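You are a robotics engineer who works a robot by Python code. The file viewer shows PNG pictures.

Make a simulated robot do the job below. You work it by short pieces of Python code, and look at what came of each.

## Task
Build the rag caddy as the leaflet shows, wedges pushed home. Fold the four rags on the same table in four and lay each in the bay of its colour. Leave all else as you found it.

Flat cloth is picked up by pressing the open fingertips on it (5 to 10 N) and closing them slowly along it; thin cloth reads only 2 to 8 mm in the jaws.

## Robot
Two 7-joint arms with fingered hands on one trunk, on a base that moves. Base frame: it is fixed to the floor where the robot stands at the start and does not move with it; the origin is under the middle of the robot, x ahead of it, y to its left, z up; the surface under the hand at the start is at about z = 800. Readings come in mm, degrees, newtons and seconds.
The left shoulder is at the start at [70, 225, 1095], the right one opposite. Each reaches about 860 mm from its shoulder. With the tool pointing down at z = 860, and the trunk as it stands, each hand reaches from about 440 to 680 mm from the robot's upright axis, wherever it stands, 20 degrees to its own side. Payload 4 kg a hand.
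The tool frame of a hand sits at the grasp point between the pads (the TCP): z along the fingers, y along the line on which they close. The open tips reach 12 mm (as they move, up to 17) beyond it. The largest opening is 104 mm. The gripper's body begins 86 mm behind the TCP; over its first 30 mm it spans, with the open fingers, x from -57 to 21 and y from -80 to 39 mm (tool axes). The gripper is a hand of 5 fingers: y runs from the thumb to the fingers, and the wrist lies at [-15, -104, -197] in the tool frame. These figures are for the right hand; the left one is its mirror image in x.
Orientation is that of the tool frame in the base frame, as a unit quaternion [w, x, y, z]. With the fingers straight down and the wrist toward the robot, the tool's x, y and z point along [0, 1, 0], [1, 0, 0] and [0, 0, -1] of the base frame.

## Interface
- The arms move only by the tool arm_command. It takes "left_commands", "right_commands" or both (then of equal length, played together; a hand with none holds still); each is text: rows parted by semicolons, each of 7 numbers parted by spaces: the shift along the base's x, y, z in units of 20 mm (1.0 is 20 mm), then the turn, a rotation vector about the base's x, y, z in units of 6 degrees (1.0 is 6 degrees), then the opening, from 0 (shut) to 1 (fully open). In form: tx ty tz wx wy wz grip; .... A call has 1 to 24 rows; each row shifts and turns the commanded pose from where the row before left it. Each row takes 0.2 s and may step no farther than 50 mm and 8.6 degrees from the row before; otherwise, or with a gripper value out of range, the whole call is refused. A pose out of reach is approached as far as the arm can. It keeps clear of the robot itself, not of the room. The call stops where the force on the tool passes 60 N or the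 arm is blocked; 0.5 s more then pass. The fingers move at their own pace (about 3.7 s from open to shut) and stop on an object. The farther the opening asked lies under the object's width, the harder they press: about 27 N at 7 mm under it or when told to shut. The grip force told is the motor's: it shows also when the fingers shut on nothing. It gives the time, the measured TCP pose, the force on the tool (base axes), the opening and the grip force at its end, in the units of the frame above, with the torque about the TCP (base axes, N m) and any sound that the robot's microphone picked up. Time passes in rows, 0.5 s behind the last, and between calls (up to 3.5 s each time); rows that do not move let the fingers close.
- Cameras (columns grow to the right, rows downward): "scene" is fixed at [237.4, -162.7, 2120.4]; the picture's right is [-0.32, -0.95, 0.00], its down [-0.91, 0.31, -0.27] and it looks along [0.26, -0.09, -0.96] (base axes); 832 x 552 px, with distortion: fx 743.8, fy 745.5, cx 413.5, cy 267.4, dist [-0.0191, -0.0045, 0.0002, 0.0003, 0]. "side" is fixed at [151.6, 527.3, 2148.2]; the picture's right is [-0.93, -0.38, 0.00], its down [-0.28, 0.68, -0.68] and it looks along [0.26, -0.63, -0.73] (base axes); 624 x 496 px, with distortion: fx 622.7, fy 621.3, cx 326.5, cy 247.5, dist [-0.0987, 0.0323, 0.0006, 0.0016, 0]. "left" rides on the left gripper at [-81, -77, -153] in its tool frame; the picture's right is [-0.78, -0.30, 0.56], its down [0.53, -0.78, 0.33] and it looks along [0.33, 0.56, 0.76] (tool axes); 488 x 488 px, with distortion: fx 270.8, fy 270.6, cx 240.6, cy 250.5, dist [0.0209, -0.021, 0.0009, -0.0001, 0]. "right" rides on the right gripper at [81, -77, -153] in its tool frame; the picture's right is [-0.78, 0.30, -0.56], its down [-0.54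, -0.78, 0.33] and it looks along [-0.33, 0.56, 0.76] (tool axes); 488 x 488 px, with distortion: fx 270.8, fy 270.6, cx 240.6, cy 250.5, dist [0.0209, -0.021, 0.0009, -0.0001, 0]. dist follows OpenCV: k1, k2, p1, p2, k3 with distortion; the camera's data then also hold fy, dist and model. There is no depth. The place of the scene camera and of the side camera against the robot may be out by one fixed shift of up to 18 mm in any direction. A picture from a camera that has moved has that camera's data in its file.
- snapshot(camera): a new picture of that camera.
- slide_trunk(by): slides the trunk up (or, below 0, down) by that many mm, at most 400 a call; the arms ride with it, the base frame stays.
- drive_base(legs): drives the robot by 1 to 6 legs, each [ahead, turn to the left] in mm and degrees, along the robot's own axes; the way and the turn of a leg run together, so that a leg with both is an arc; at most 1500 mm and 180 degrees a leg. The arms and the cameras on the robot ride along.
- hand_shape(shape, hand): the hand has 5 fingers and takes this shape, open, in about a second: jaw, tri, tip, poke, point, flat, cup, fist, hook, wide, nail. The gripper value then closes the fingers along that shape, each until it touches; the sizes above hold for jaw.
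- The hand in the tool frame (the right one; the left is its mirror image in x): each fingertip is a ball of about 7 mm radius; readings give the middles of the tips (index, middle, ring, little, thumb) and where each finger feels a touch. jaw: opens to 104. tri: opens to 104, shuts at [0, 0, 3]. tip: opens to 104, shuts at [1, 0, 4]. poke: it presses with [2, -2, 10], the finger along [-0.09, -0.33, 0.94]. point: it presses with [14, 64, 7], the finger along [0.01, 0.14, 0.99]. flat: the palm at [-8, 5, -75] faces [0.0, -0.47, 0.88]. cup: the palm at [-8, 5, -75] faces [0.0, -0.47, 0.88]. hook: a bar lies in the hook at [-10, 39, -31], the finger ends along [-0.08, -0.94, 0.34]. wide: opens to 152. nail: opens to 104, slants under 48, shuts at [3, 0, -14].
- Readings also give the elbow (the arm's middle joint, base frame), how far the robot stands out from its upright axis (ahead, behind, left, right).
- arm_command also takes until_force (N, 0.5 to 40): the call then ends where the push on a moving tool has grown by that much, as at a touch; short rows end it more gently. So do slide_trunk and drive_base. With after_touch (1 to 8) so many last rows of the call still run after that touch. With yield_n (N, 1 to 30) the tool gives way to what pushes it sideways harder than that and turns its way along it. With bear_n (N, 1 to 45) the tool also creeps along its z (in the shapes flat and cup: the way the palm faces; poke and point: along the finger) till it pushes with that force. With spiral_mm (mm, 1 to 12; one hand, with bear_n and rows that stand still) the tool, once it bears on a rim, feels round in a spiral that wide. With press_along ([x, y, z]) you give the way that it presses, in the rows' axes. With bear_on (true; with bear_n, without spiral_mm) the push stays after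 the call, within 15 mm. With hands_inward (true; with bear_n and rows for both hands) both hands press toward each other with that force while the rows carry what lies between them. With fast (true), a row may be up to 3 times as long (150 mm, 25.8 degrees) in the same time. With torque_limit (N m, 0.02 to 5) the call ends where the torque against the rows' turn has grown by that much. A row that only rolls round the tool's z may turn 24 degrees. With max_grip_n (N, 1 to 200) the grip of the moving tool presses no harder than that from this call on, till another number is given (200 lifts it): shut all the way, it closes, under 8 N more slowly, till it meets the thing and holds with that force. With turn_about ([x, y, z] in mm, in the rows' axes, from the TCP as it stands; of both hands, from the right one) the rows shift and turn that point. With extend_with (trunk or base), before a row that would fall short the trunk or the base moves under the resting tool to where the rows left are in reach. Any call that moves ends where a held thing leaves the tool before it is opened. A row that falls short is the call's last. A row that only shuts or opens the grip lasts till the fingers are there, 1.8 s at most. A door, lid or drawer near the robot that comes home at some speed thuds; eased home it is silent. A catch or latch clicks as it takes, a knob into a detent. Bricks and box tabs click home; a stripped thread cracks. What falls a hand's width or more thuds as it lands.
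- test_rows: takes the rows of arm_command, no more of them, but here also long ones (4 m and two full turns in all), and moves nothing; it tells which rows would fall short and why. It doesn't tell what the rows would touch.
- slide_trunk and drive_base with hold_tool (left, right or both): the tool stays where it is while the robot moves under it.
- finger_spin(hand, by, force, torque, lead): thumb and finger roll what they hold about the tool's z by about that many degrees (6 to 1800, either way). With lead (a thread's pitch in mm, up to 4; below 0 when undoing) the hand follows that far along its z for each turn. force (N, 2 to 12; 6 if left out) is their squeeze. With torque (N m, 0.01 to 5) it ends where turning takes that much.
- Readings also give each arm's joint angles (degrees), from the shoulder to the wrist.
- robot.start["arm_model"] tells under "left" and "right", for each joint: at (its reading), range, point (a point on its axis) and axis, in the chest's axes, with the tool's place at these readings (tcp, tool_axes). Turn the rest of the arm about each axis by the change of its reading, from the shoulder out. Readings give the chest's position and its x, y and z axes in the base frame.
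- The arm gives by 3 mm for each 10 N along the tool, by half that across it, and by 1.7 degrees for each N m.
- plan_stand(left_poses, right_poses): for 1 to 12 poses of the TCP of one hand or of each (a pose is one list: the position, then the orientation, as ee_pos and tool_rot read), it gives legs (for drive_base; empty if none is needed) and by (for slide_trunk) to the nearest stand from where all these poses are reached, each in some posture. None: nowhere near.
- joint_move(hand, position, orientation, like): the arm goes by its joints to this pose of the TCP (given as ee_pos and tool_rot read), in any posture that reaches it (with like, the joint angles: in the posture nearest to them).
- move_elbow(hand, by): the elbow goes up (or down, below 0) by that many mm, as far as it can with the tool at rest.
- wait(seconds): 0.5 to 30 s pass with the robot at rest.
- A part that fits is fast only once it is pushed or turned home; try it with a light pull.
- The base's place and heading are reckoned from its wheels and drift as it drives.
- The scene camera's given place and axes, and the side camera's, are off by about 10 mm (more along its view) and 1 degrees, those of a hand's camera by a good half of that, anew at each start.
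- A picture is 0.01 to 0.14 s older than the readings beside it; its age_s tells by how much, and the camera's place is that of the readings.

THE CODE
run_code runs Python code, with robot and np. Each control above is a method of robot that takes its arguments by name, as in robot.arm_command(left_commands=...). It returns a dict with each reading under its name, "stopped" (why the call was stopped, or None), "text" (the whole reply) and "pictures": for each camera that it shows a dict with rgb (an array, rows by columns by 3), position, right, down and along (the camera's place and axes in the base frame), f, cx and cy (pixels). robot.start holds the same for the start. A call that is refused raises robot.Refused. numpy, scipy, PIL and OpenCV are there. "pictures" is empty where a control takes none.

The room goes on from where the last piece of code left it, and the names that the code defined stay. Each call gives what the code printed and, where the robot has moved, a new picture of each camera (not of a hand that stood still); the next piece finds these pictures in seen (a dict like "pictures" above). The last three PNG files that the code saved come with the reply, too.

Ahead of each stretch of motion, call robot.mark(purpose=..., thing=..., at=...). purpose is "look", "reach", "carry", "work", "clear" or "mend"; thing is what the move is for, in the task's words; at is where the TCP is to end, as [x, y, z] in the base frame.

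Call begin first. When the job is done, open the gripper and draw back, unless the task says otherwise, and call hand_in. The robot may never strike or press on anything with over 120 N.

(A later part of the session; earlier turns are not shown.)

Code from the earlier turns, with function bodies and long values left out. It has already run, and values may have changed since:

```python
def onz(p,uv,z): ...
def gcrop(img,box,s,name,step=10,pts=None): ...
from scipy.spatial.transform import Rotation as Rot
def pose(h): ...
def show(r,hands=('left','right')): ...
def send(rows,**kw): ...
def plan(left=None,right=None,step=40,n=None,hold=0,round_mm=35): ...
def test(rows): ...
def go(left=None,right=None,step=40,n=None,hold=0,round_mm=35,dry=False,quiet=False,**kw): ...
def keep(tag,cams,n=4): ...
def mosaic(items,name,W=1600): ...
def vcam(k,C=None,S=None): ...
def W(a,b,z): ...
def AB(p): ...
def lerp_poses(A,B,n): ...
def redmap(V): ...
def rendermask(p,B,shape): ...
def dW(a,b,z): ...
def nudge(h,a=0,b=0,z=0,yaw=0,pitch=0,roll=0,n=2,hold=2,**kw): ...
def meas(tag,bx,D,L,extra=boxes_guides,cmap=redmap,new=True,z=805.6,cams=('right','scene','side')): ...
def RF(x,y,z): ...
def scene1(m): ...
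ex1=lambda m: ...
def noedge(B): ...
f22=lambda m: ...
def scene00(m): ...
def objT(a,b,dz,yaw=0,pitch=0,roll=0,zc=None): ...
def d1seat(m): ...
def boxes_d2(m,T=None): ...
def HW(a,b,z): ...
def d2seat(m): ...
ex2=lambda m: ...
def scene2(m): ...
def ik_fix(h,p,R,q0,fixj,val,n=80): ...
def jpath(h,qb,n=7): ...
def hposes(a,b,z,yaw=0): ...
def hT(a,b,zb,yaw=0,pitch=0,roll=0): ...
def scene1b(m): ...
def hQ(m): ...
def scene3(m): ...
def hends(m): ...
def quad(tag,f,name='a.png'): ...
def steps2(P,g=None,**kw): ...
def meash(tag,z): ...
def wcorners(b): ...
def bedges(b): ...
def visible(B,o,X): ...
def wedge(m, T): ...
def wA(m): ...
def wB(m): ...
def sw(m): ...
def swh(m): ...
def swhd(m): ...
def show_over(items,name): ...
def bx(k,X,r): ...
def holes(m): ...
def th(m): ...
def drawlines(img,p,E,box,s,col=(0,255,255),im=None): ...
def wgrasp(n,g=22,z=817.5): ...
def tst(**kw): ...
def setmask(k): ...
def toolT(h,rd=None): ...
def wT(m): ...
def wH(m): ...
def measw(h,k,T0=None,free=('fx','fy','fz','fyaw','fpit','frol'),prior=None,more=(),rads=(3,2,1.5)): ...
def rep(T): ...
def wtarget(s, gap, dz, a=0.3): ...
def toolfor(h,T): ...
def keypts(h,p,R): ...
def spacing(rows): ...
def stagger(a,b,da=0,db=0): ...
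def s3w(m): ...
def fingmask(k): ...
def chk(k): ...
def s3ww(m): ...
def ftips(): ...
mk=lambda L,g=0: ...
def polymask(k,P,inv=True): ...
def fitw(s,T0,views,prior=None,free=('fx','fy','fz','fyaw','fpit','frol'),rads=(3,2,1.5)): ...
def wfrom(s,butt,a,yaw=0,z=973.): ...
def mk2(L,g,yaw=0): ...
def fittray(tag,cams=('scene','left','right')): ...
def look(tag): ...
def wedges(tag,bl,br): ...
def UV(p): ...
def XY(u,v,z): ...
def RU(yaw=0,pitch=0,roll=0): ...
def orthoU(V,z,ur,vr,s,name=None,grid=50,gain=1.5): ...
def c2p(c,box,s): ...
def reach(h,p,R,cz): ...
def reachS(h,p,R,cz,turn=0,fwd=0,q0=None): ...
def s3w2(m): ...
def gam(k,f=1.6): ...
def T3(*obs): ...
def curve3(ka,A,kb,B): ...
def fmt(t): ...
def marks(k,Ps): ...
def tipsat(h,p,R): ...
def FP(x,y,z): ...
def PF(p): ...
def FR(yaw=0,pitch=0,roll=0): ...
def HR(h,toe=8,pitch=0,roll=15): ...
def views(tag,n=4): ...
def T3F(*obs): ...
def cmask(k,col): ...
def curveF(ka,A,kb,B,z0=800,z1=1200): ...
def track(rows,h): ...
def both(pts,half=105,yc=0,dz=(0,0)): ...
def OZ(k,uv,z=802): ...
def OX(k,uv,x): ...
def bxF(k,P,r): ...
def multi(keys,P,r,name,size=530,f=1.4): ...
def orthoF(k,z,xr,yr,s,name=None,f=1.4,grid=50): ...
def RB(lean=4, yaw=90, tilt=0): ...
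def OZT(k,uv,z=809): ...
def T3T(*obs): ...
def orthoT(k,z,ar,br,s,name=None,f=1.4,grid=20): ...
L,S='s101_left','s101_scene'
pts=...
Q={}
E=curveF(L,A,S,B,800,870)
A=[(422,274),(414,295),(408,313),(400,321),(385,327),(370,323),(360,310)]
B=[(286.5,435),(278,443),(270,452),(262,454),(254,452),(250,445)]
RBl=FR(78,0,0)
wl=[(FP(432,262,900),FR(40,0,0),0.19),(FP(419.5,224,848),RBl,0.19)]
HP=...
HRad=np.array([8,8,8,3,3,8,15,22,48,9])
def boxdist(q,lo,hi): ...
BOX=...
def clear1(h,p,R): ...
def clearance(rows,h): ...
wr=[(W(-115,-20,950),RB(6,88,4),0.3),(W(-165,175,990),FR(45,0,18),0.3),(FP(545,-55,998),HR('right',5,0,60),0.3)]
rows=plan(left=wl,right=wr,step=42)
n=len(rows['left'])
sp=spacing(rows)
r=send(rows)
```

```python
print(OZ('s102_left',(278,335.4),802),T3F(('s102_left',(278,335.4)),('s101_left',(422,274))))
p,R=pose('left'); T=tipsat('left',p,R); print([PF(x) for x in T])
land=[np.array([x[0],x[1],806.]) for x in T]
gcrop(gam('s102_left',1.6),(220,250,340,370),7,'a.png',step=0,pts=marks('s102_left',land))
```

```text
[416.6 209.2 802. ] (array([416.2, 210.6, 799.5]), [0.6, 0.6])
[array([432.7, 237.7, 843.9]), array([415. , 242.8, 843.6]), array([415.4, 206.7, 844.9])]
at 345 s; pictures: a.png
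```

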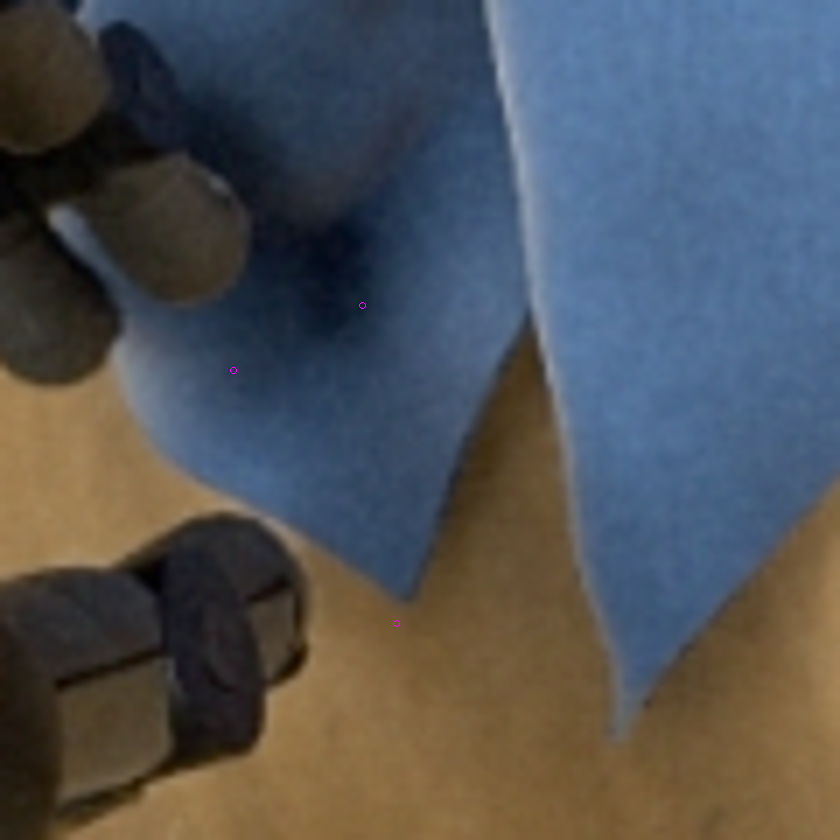

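```python
r=go(left=[(FP(418,224,817),RBl,0.19)],step=14)
robot.mark(purpose='work',thing='blue rag',at=list(map(float,FP(418,224,812))))
r=send({'left':[[0]*6+[0.19]]*4+[[0]*6+[0]]*3},bear_n=6); show(r,['left']); print(r['left_fingertips'])
keep('s103',['right','left'],3)
mosaic([(gam('s103_left',1.7),(180,220,360,400),4.5),(gam('s103_right',1.7),(40,360,150,470),7)],'a.png')
```

```text
t 346.0 stopped: None
  left [378.3, 45.1, 816.9] ypr [82.5 -0.1  0. ] F [-0.6, -0.7, -1.5] M [0.18, 0.04, 0.07] w 18.4 gf 0.1 q [  86.   38. -113.  120.   64. -106.  165.] el [289.0, 227.0, 1125.1]
  > left joints allow a turn about the tool's z of: [120.0, -10.0]
t 349.4 stopped: None
  left [380.1, 44.9, 812.3] ypr [82.5 -0.1 -0.4] F [-0.2, -1.7, 6.0] M [0.19, 0.16, 0.01] w 0.0 gf 27.2 q [  86.   38. -113.  120.   63. -106.  165.] el [289.0, 226.0, 1122.0]
  > left_mean force: [-0.05, -0.5, 5.09]
  > right_mean force: [-0.37, -2.57, -2.0]
  > left joints allow a turn about the tool's z of: [120.0, -10.0]
[[-9.4, 4.8, 5.3], [9.3, -3.3, 1.8], [24.9, -6.9, -63.6], [36.3, -6.3, -69.1], [-0.9, -0.8, 2.8]]
at 349 s; pictures: scene, left, side, a.png
```

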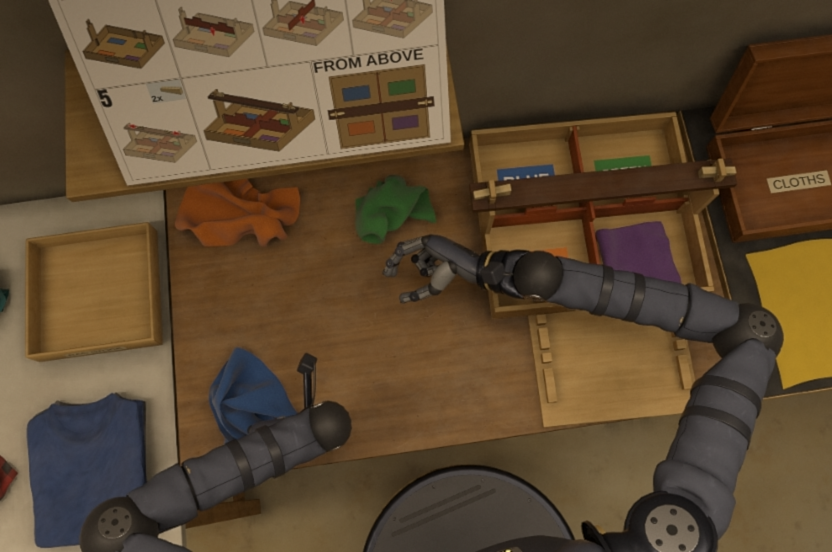

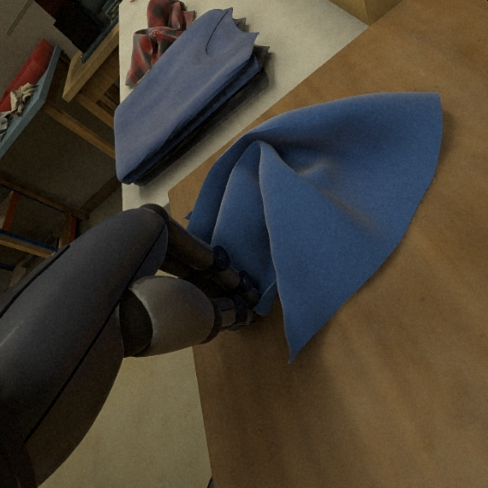

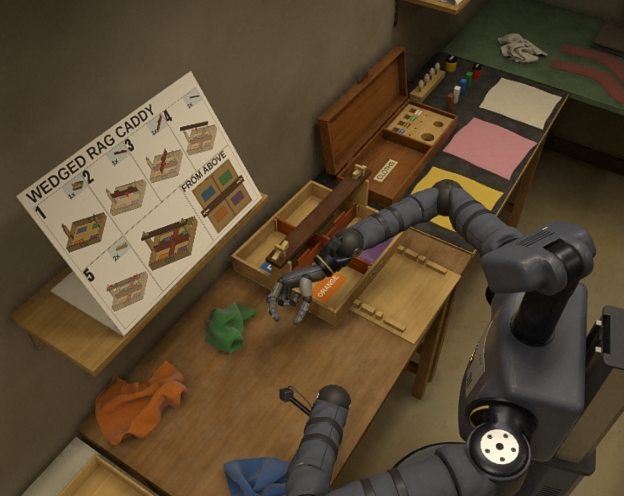

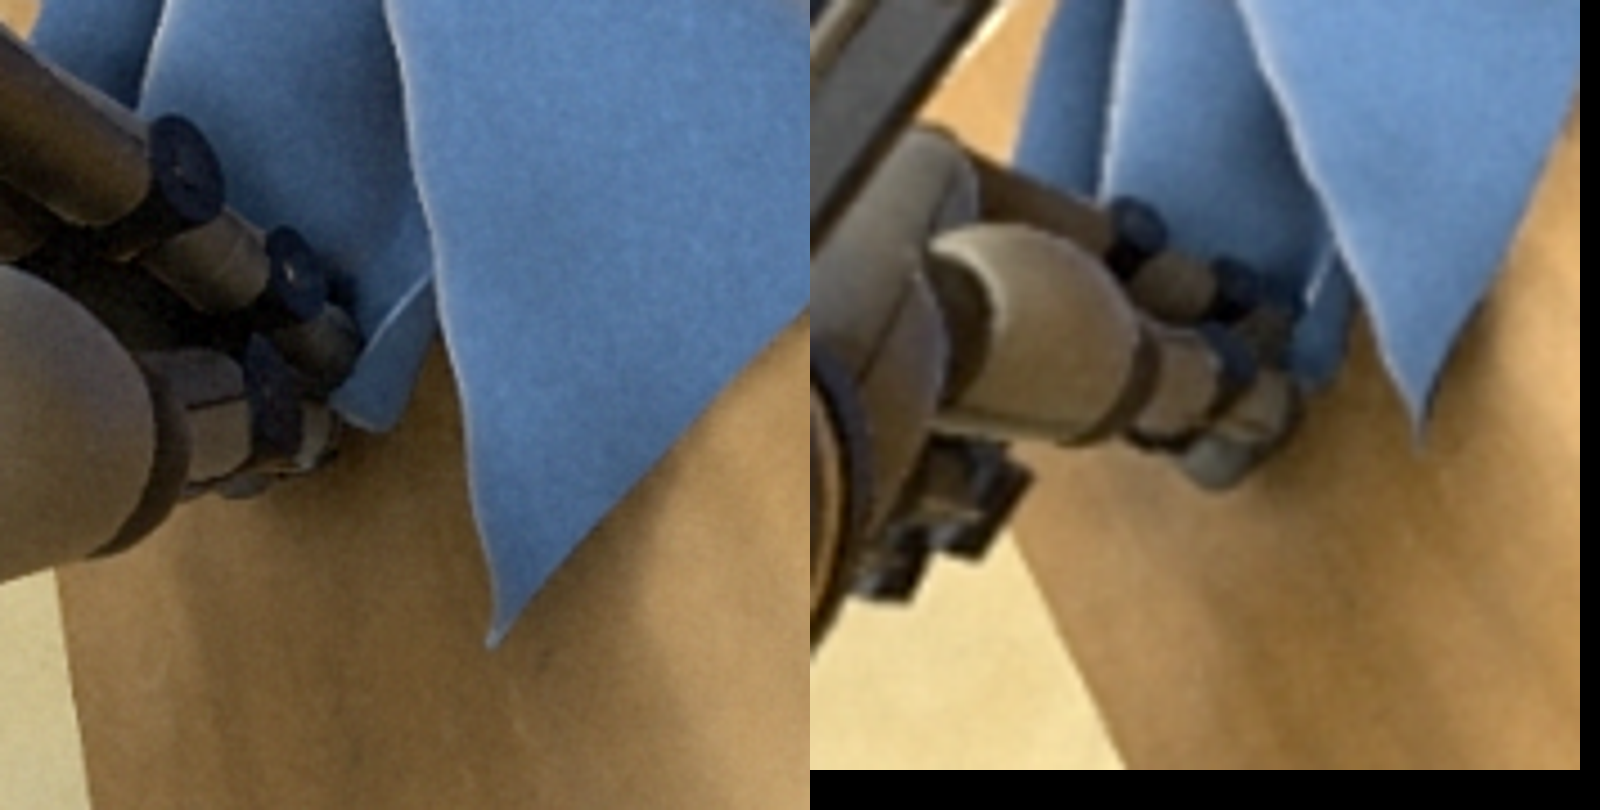

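```python
wl=[(FP(440,225,960),FR(70,0,0),0),(FP(520,160,1120),FR(30,0,0),0),(FP(555,112,1165),FR(0,0,0),0)]
rows=plan(left=wl,step=34,hold=1,round_mm=60); n=len(rows['left'])
print(n,fmt(test(rows))); sp=spacing(rows); print(min(sp))
robot.mark(purpose='carry',thing='blue rag',at=list(map(float,FP(555,112,1165))))
r=send(rows); show(r,['left'])
views('s104',1)
mosaic([(gam('s104_left',1.4),(128,160,488,488),2.2),(gam('s104_right',1.4),(0,100,388,488),2.0)],'a.png')
```

```text
18 every row is in reach
195
t 353.5 stopped: None
  left [523.8, -55.6, 1162.8] ypr [4.3 0.1 0.6] F [-0.1, 0.0, -0.8] M [0.08, 0.02, -0.13] w 0.0 gf 26.4 q [124.  35. -97.  99.  86. -82.  65.] el [255.0, 208.0, 1307.0]
  > left joints allow a turn about the tool's z of: [130.0, -110.0]
at 356 s; pictures: scene, left, side, a.png
```

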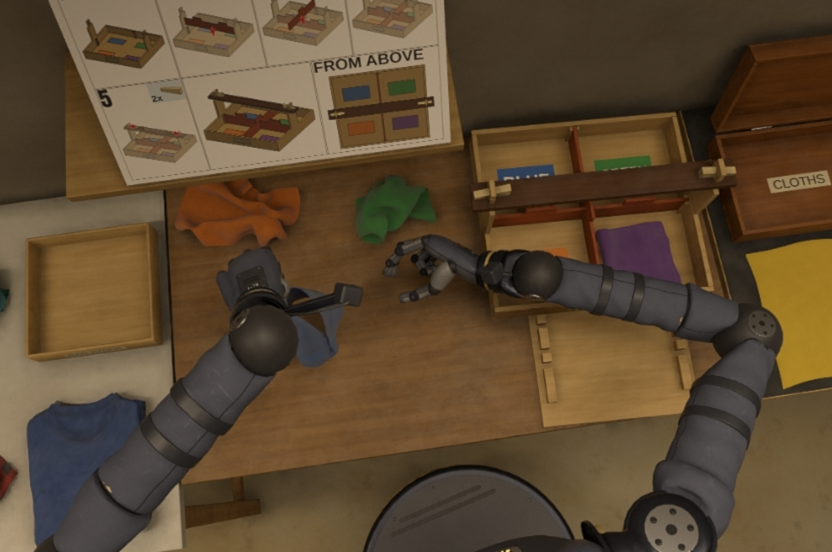

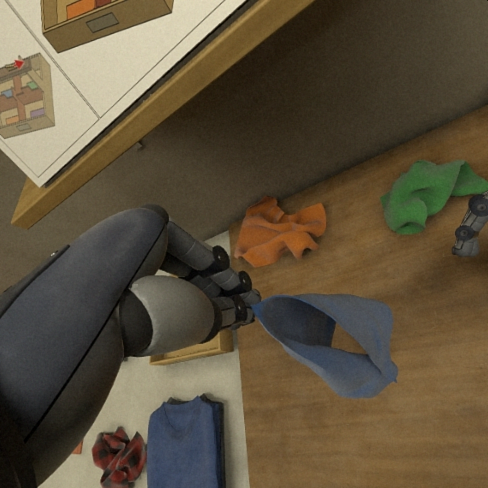

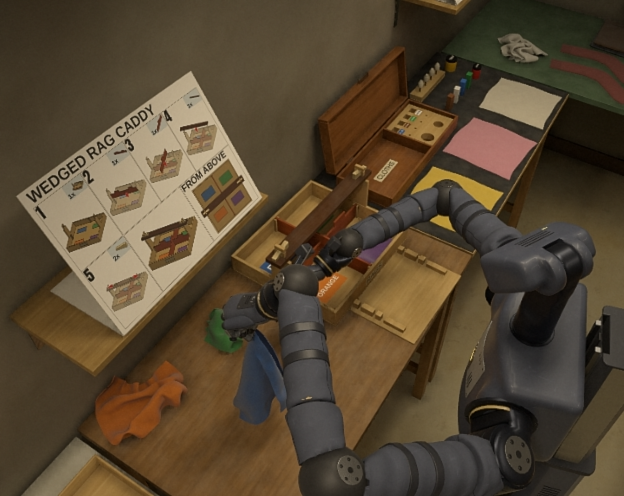

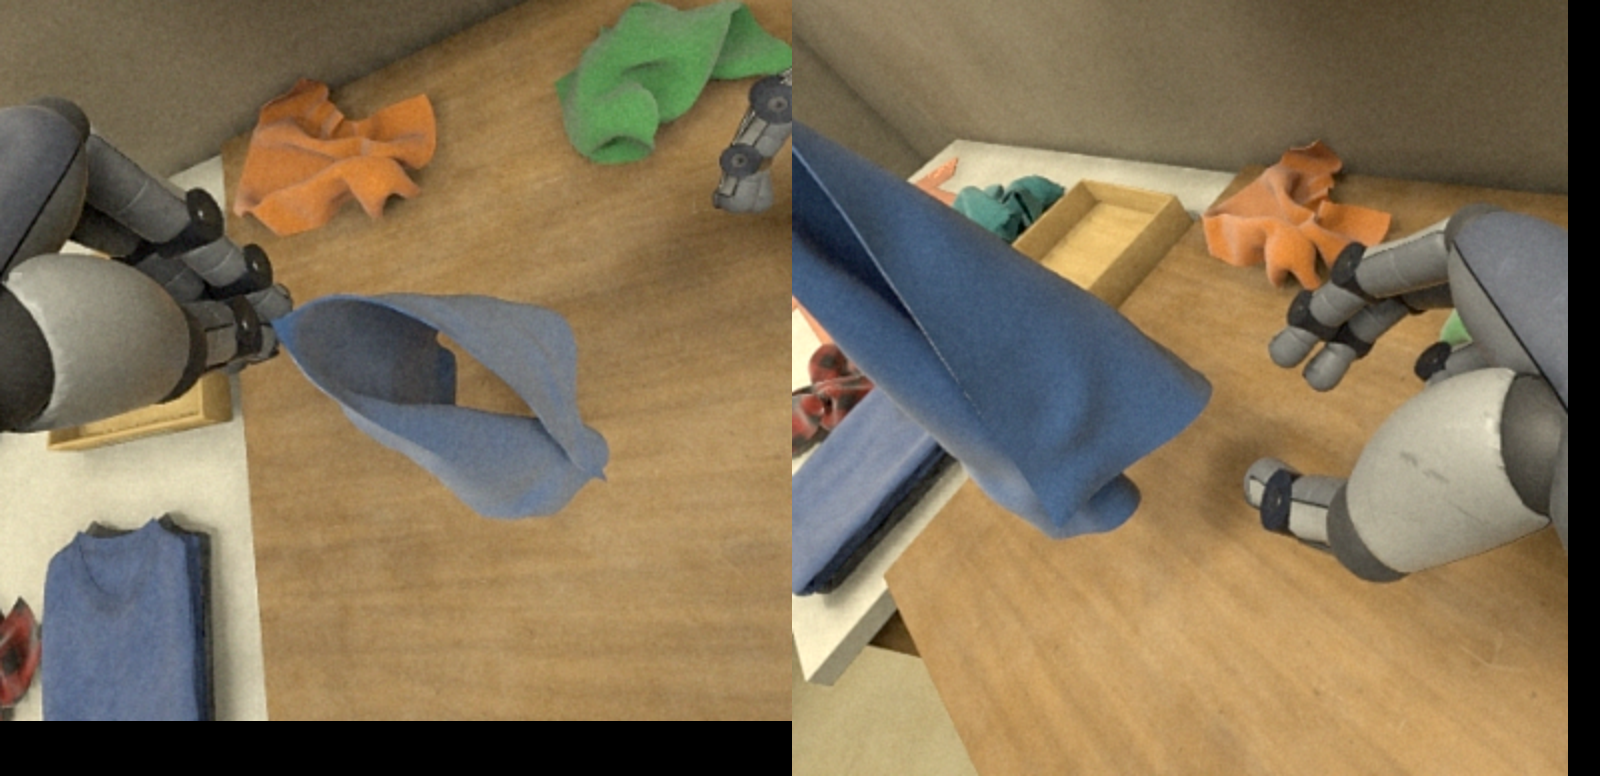

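```python
views('s104',8)
gcrop(gam('s104_left',1.6),(235,275,425,415),7,'a.png',step=10)
gcrop(gam('s104_right',1.7),(0,150,240,390),5.5,'b.png',step=20)
mosaic([(gam('s104_scene',1.6),(265,270,365,380),8),(gam('s104_side',1.6),(210,320,310,430),8)],'c.png')
```

```text
at 359 s; pictures: a.png, b.png, c.png
```

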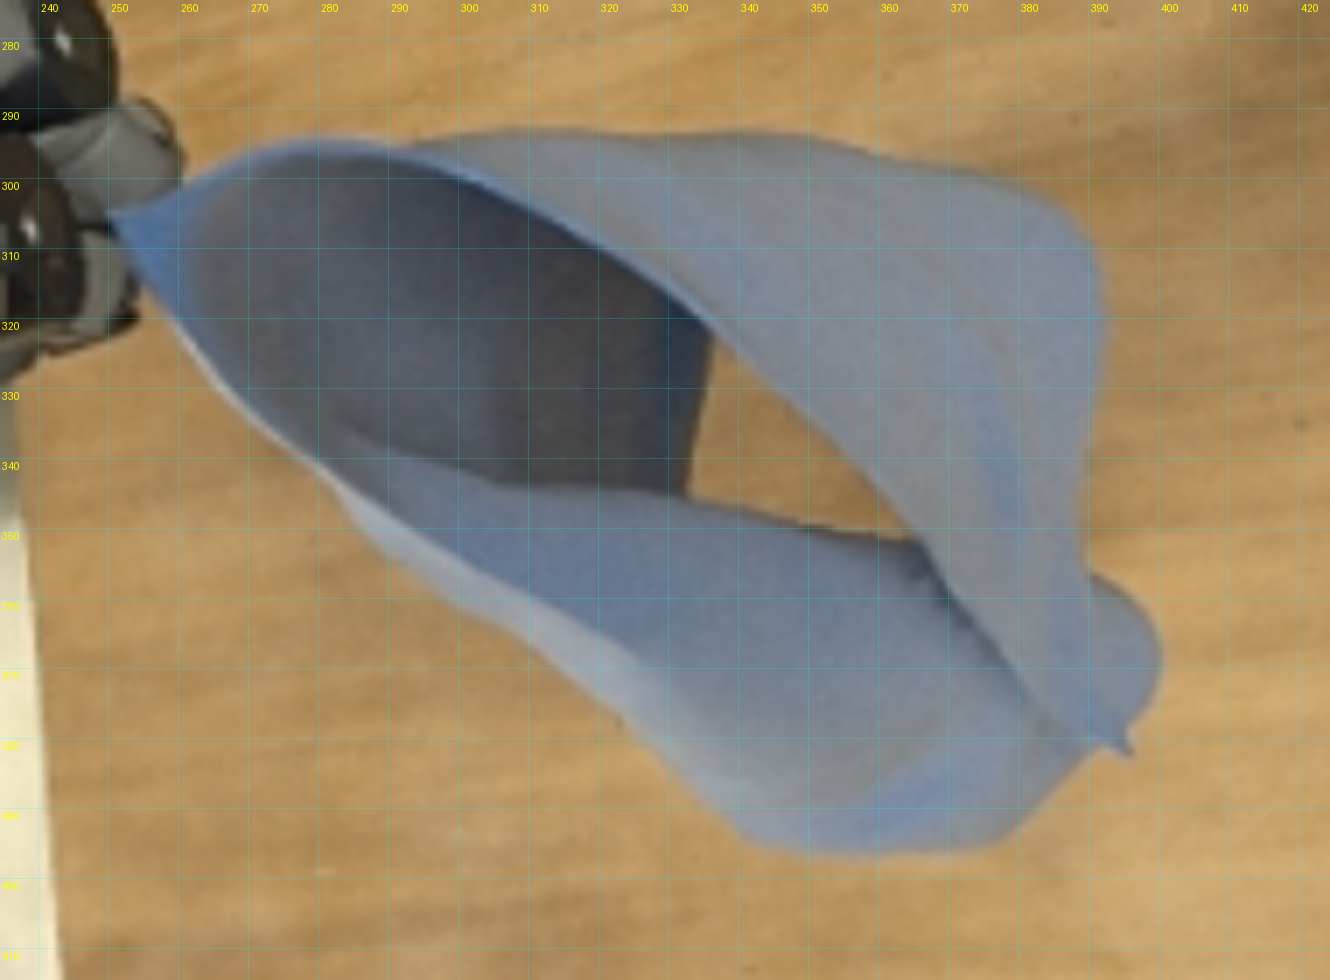

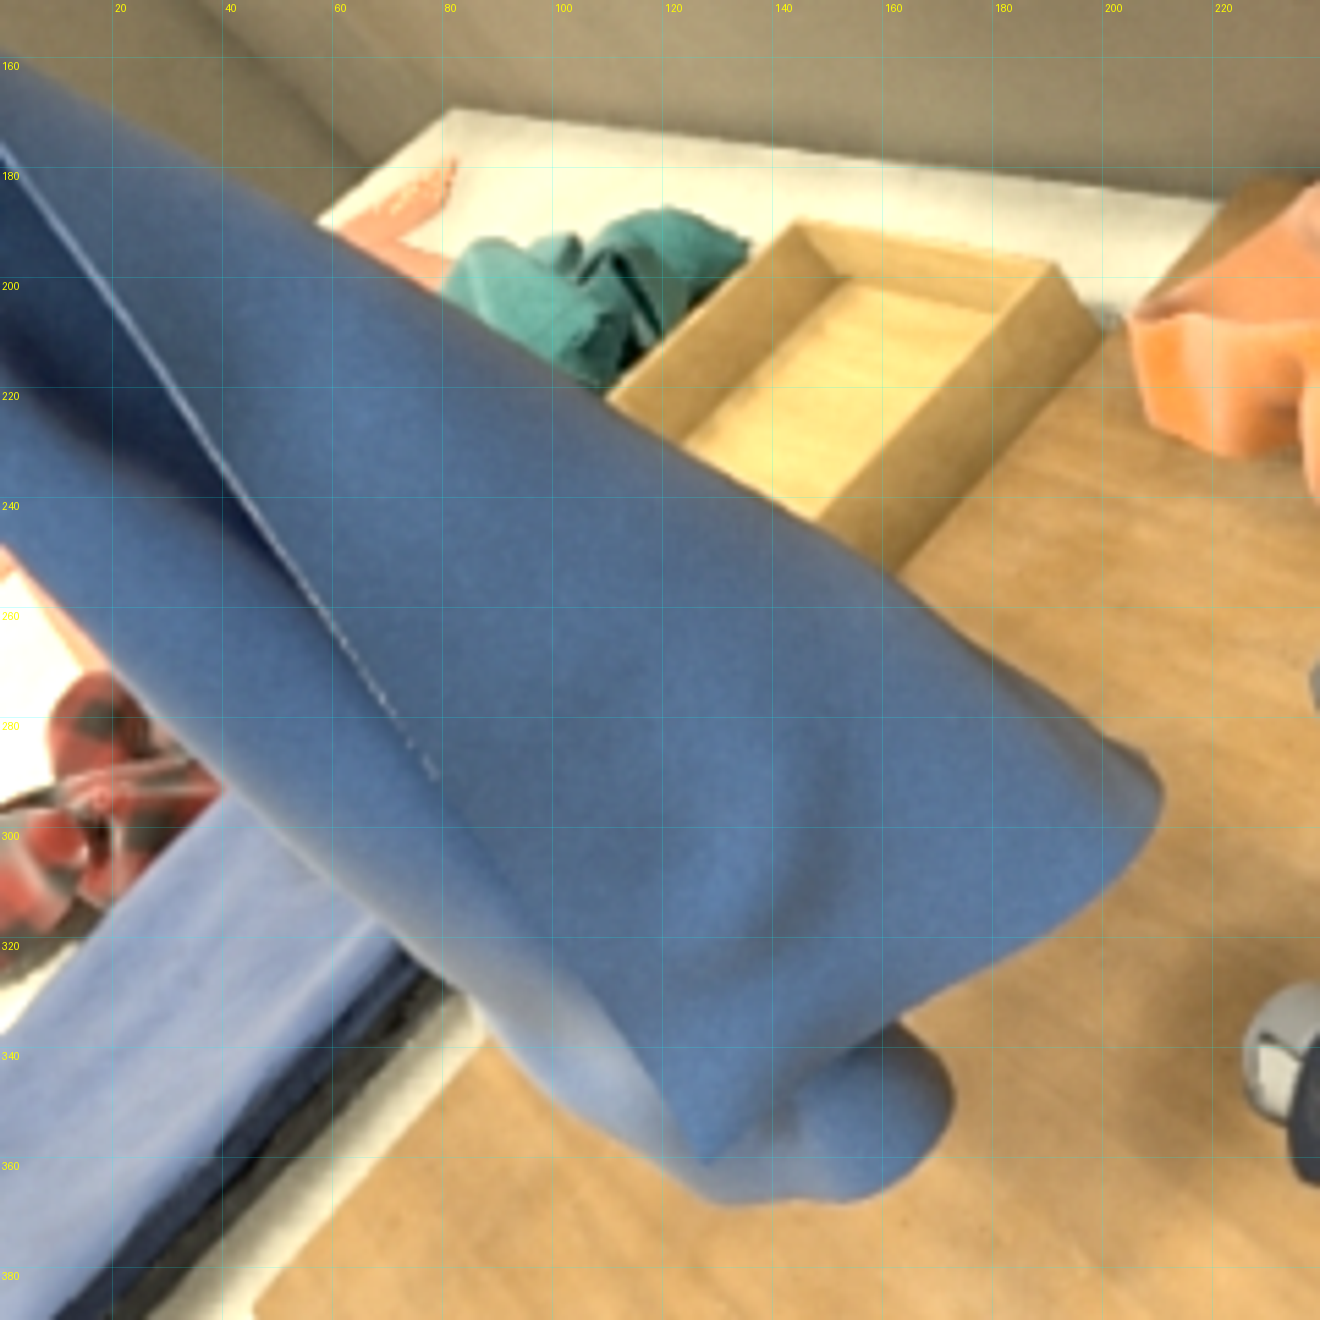

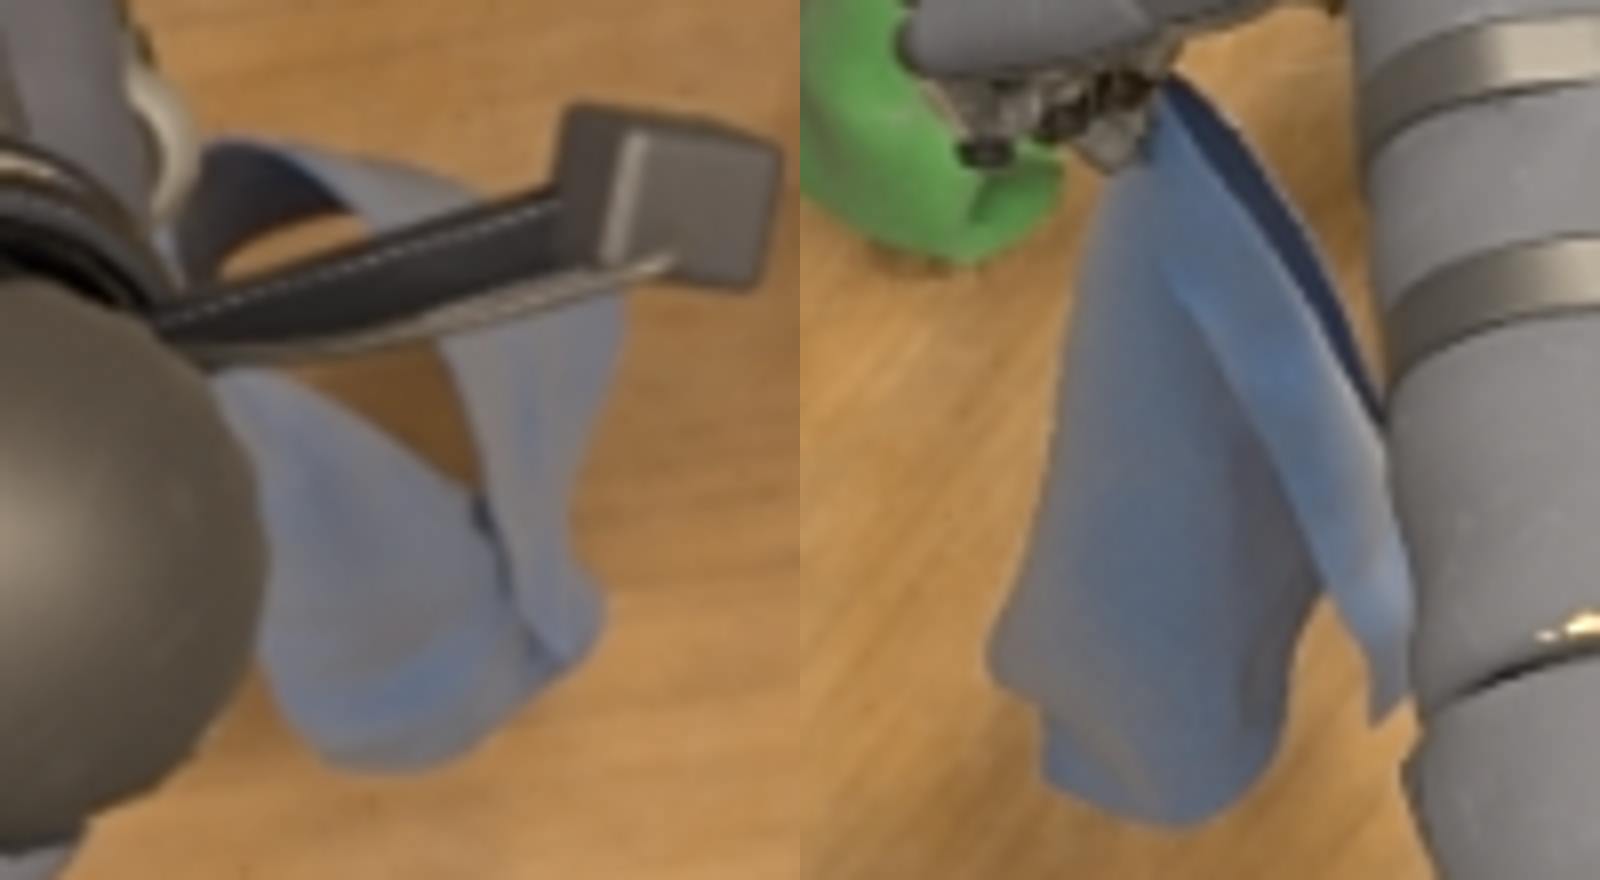

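```python
L,Rr,S,D='s104_left','s104_right','s104_scene','s104_side'
top=np.array([555,112,1163.])
P=T3F((L,(396,382.5)),(Rr,(127,361.5)));print('A',P,np.linalg.norm(P[0]-top))
print('A edge up'); print(curveF(Rr,[(127,361),(118,345),(105,327),(80,292),(50,247),(20,203),(0,176)],L,[(396,382.5),(385,377),(375,364),(360,344),(336,322),(310,304),(285,296)],800,1170))
print('A edge bottom'); print(curveF(Rr,[(127,361),(136,350),(150,342),(165,335),(190,320),(205,305),(211,294)],L,[(396,382.5),(394,376),(391,365),(389,350),(391,335),(393,320),(390,308),(382,302)],800,1170))
print('inner bottom'); print(curveF(Rr,[(165,336),(173,350),(165,363),(152,368),(130,368)],L,[(390,356),(398,362),(400,370),(396,378),(388,384),(376,395),(355,396),(342,393)],800,1170))
c=vcam(D)
for z in (900,920,940,960): 
    X=onz(c,np.array([281.5,411.3]),z).ravel(); print(z,PF(X),round(np.linalg.norm(PF(X)-top)),marks(L,[X]),marks(S,[X]),marks(Rr,[X]))
```

```text
A (array([489.6,  73.8, 954.7]), [0.0, 0.0]) 221.64225680135993
A edge up
[[ 490.    74.2  954.7    0. ]
 [ 498.3   78.9  969.6    0.1]
 [ 505.4   77.   993.3    0.1]
 [ 517.2   73.3 1032.9    0.1]
 [ 531.    72.3 1071.8    0.2]
 [ 542.9   75.  1103.2    0.2]
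 [ 549.    77.5 1120.9    0.3]]
A edge bottom
[[490.   73.8 955.    0.1]
 [501.2  70.5 955.2   0.1]
 [512.8  66.6 948.2   0.1]
 [524.8  61.  940.3   0.1]
 [546.7  44.  935.7   0. ]
 [567.6  38.7 931.1   0.1]
 [581.6  38.6 930.2   6.1]]
inner bottom
[[524.7  64.2 936.4   8.7]
 [518.8  69.1 910.6   0.6]
 [503.7  66.4 915.6   0.1]
 [494.7  75.  920.2   0. ]
 [487.1 110.5 914.1   0. ]]
900 [496.8 122.8 900. ] 270 [array([361.5, 389.8])] [array([310.9, 364.1])] [array([136.3, 360.8])]
920 [492.4 132.4 920. ] 252 [array([352.5, 397.2])] [array([304.5, 367. ])] [array([117.1, 356.3])]
940 [488.  142.1 940. ] 235 [array([342.7, 405.2])] [array([298. , 369.9])] [array([ 96.5, 351.4])]
960 [483.7 151.8 960. ] 219 [array([331.9, 414. ])] [array([291.1, 373. ])] [array([ 74.4, 346.2])]
at 359 s; pictures: none, as the robot has not moved
```

```python
wl=[(FP(540,100,1170),FR(95,0,0),0)]
wr=[(FP(500,-30,975),HR('right',-30,0,62),0.34),(FP(482,14,955),HR('right',-62,0,64),0.34)]
rows=plan(left=wl,right=wr,step=38,hold=1); n=len(rows['left'])
print(n,fmt(test(rows))); sp=spacing(rows); print(sp)
p=FP(540,100,1170);R=FR(95,0,0)
print(UV(p+R@np.array([-81,-77,-153])),UV(p+R@np.array([15,-104,-197])))
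rows2={h:list(v) for h,v in rows.items()}
ex=[[1.0,0.5,-0.5,0,0,0,0.34]]*2
print(fmt(test({'left':rows['left']+[[0]*7]*2,'right':rows['right']+ex})))
```

```text
16 every row is in reach
[235, 235, 235, 235, 236, 237, 238, 239, 238, 231, 225, 219, 214, 211, 209, 209]
[ 616.1  -27.7 1323. ] [ 534.2  -84.7 1367. ]
every row is in reach
at 359 s; pictures: scene, side
```

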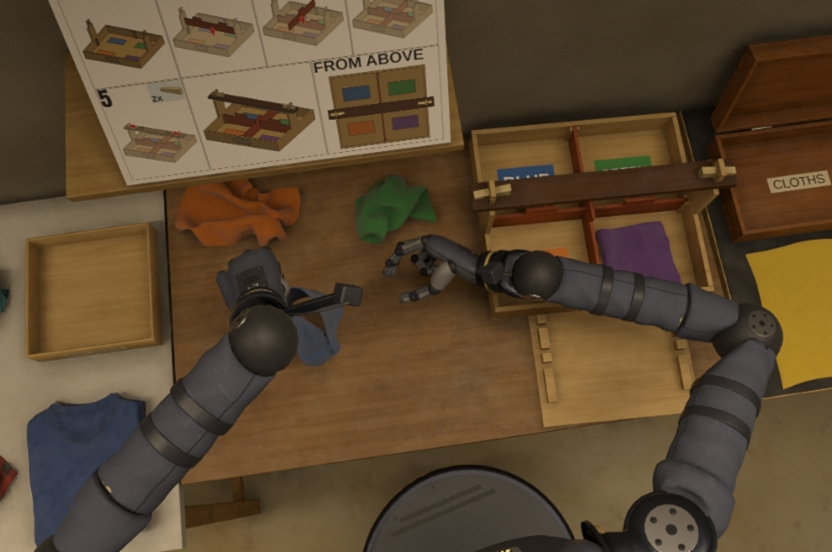

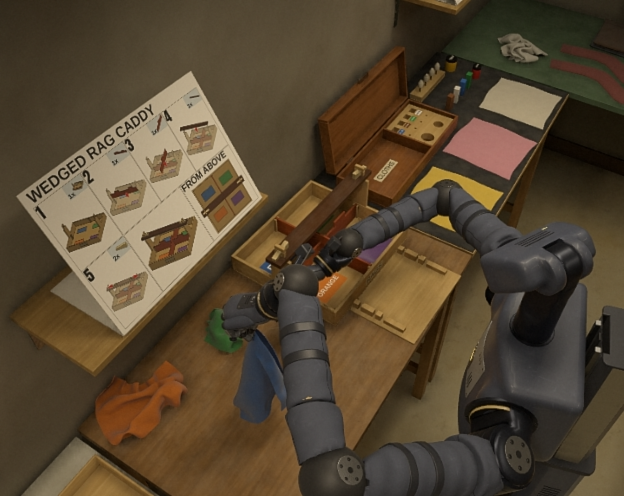

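```python
robot.mark(purpose='reach',thing='blue rag',at=list(map(float,FP(482,14,955))))
r=send(rows); show(r)
views('s105',1)
```

```text
t 362.1 stopped: None
  left [509.7, -69.6, 1169.4] ypr [99.3  0.2 -0.1] F [-1.4, -1.1, -1.4] M [0.19, -0.13, -0.3] w 0.0 gf 26.9 q [ 134.    2. -124.   66.  119. -115.  139.] el [279.0, 31.0, 1372.0]
  right [458.2, -158.8, 955.3] ypr [-57.8   0.1  63.8] F [-3.9, -0.8, 1.3] M [-0.08, 0.16, 0.14] w 34.2 gf 0.0 q [  33.    8.  -70.  123.  -37. -110.  136.] el [254.0, -440.0, 879.0]
  > left joints allow a turn about the tool's z of: [240.0, -20.0]
  > right joints allow a turn about the tool's z of: [30.0, -220.0]
at 363 s; pictures: scene, right, left, side
```

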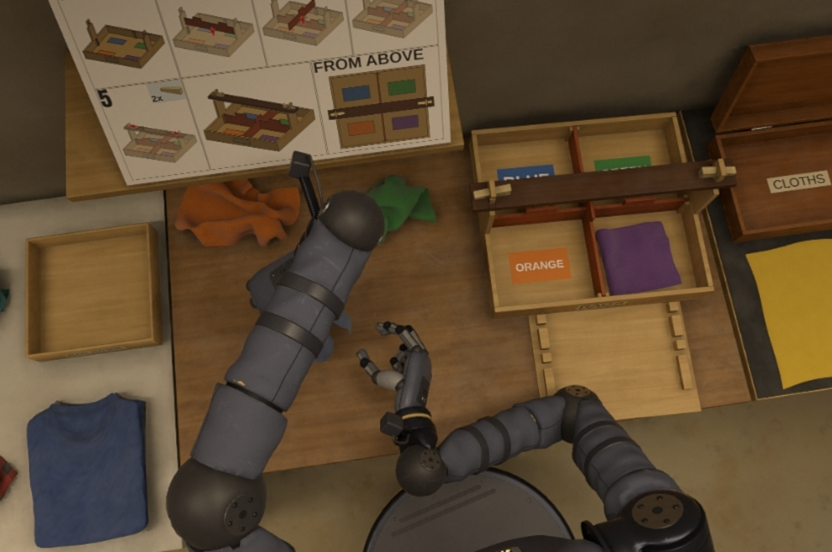

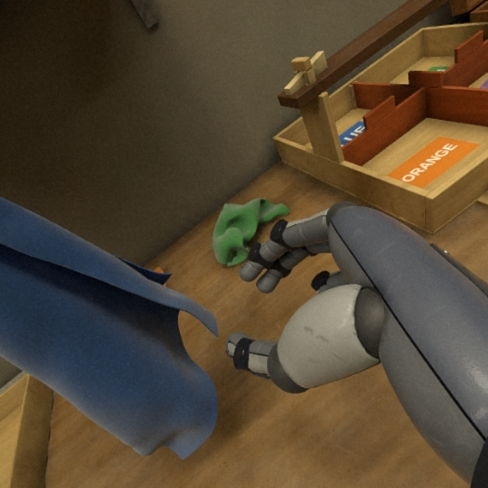

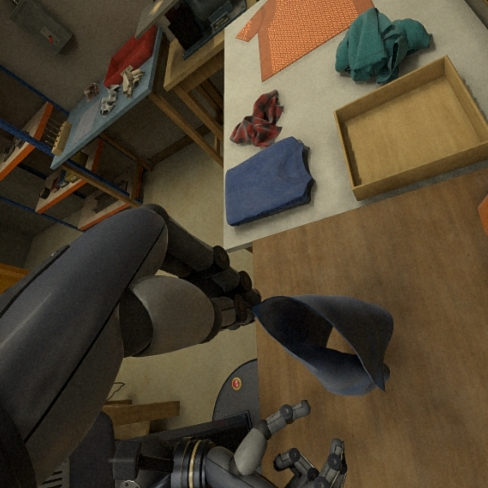

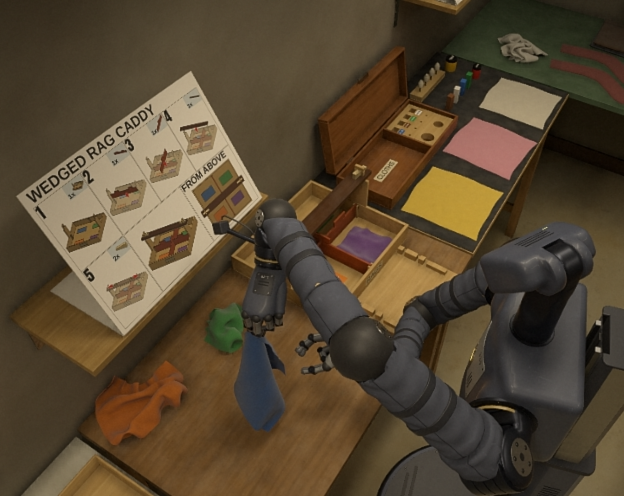

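```python
views('s105',5)
gcrop(gam('s105_left',1.6),(235,275,425,415),6,'a.png',step=10)
gcrop(gam('s105_right',1.7),(40,180,300,420),5,'b.png',step=20)
mosaic([(gam('s105_scene',1.6),(265,270,385,390),6.5),(gam('s105_side',1.6),(210,320,330,440),6.5)],'c.png')
```

```text
at 363 s; pictures: a.png, b.png, c.png
```

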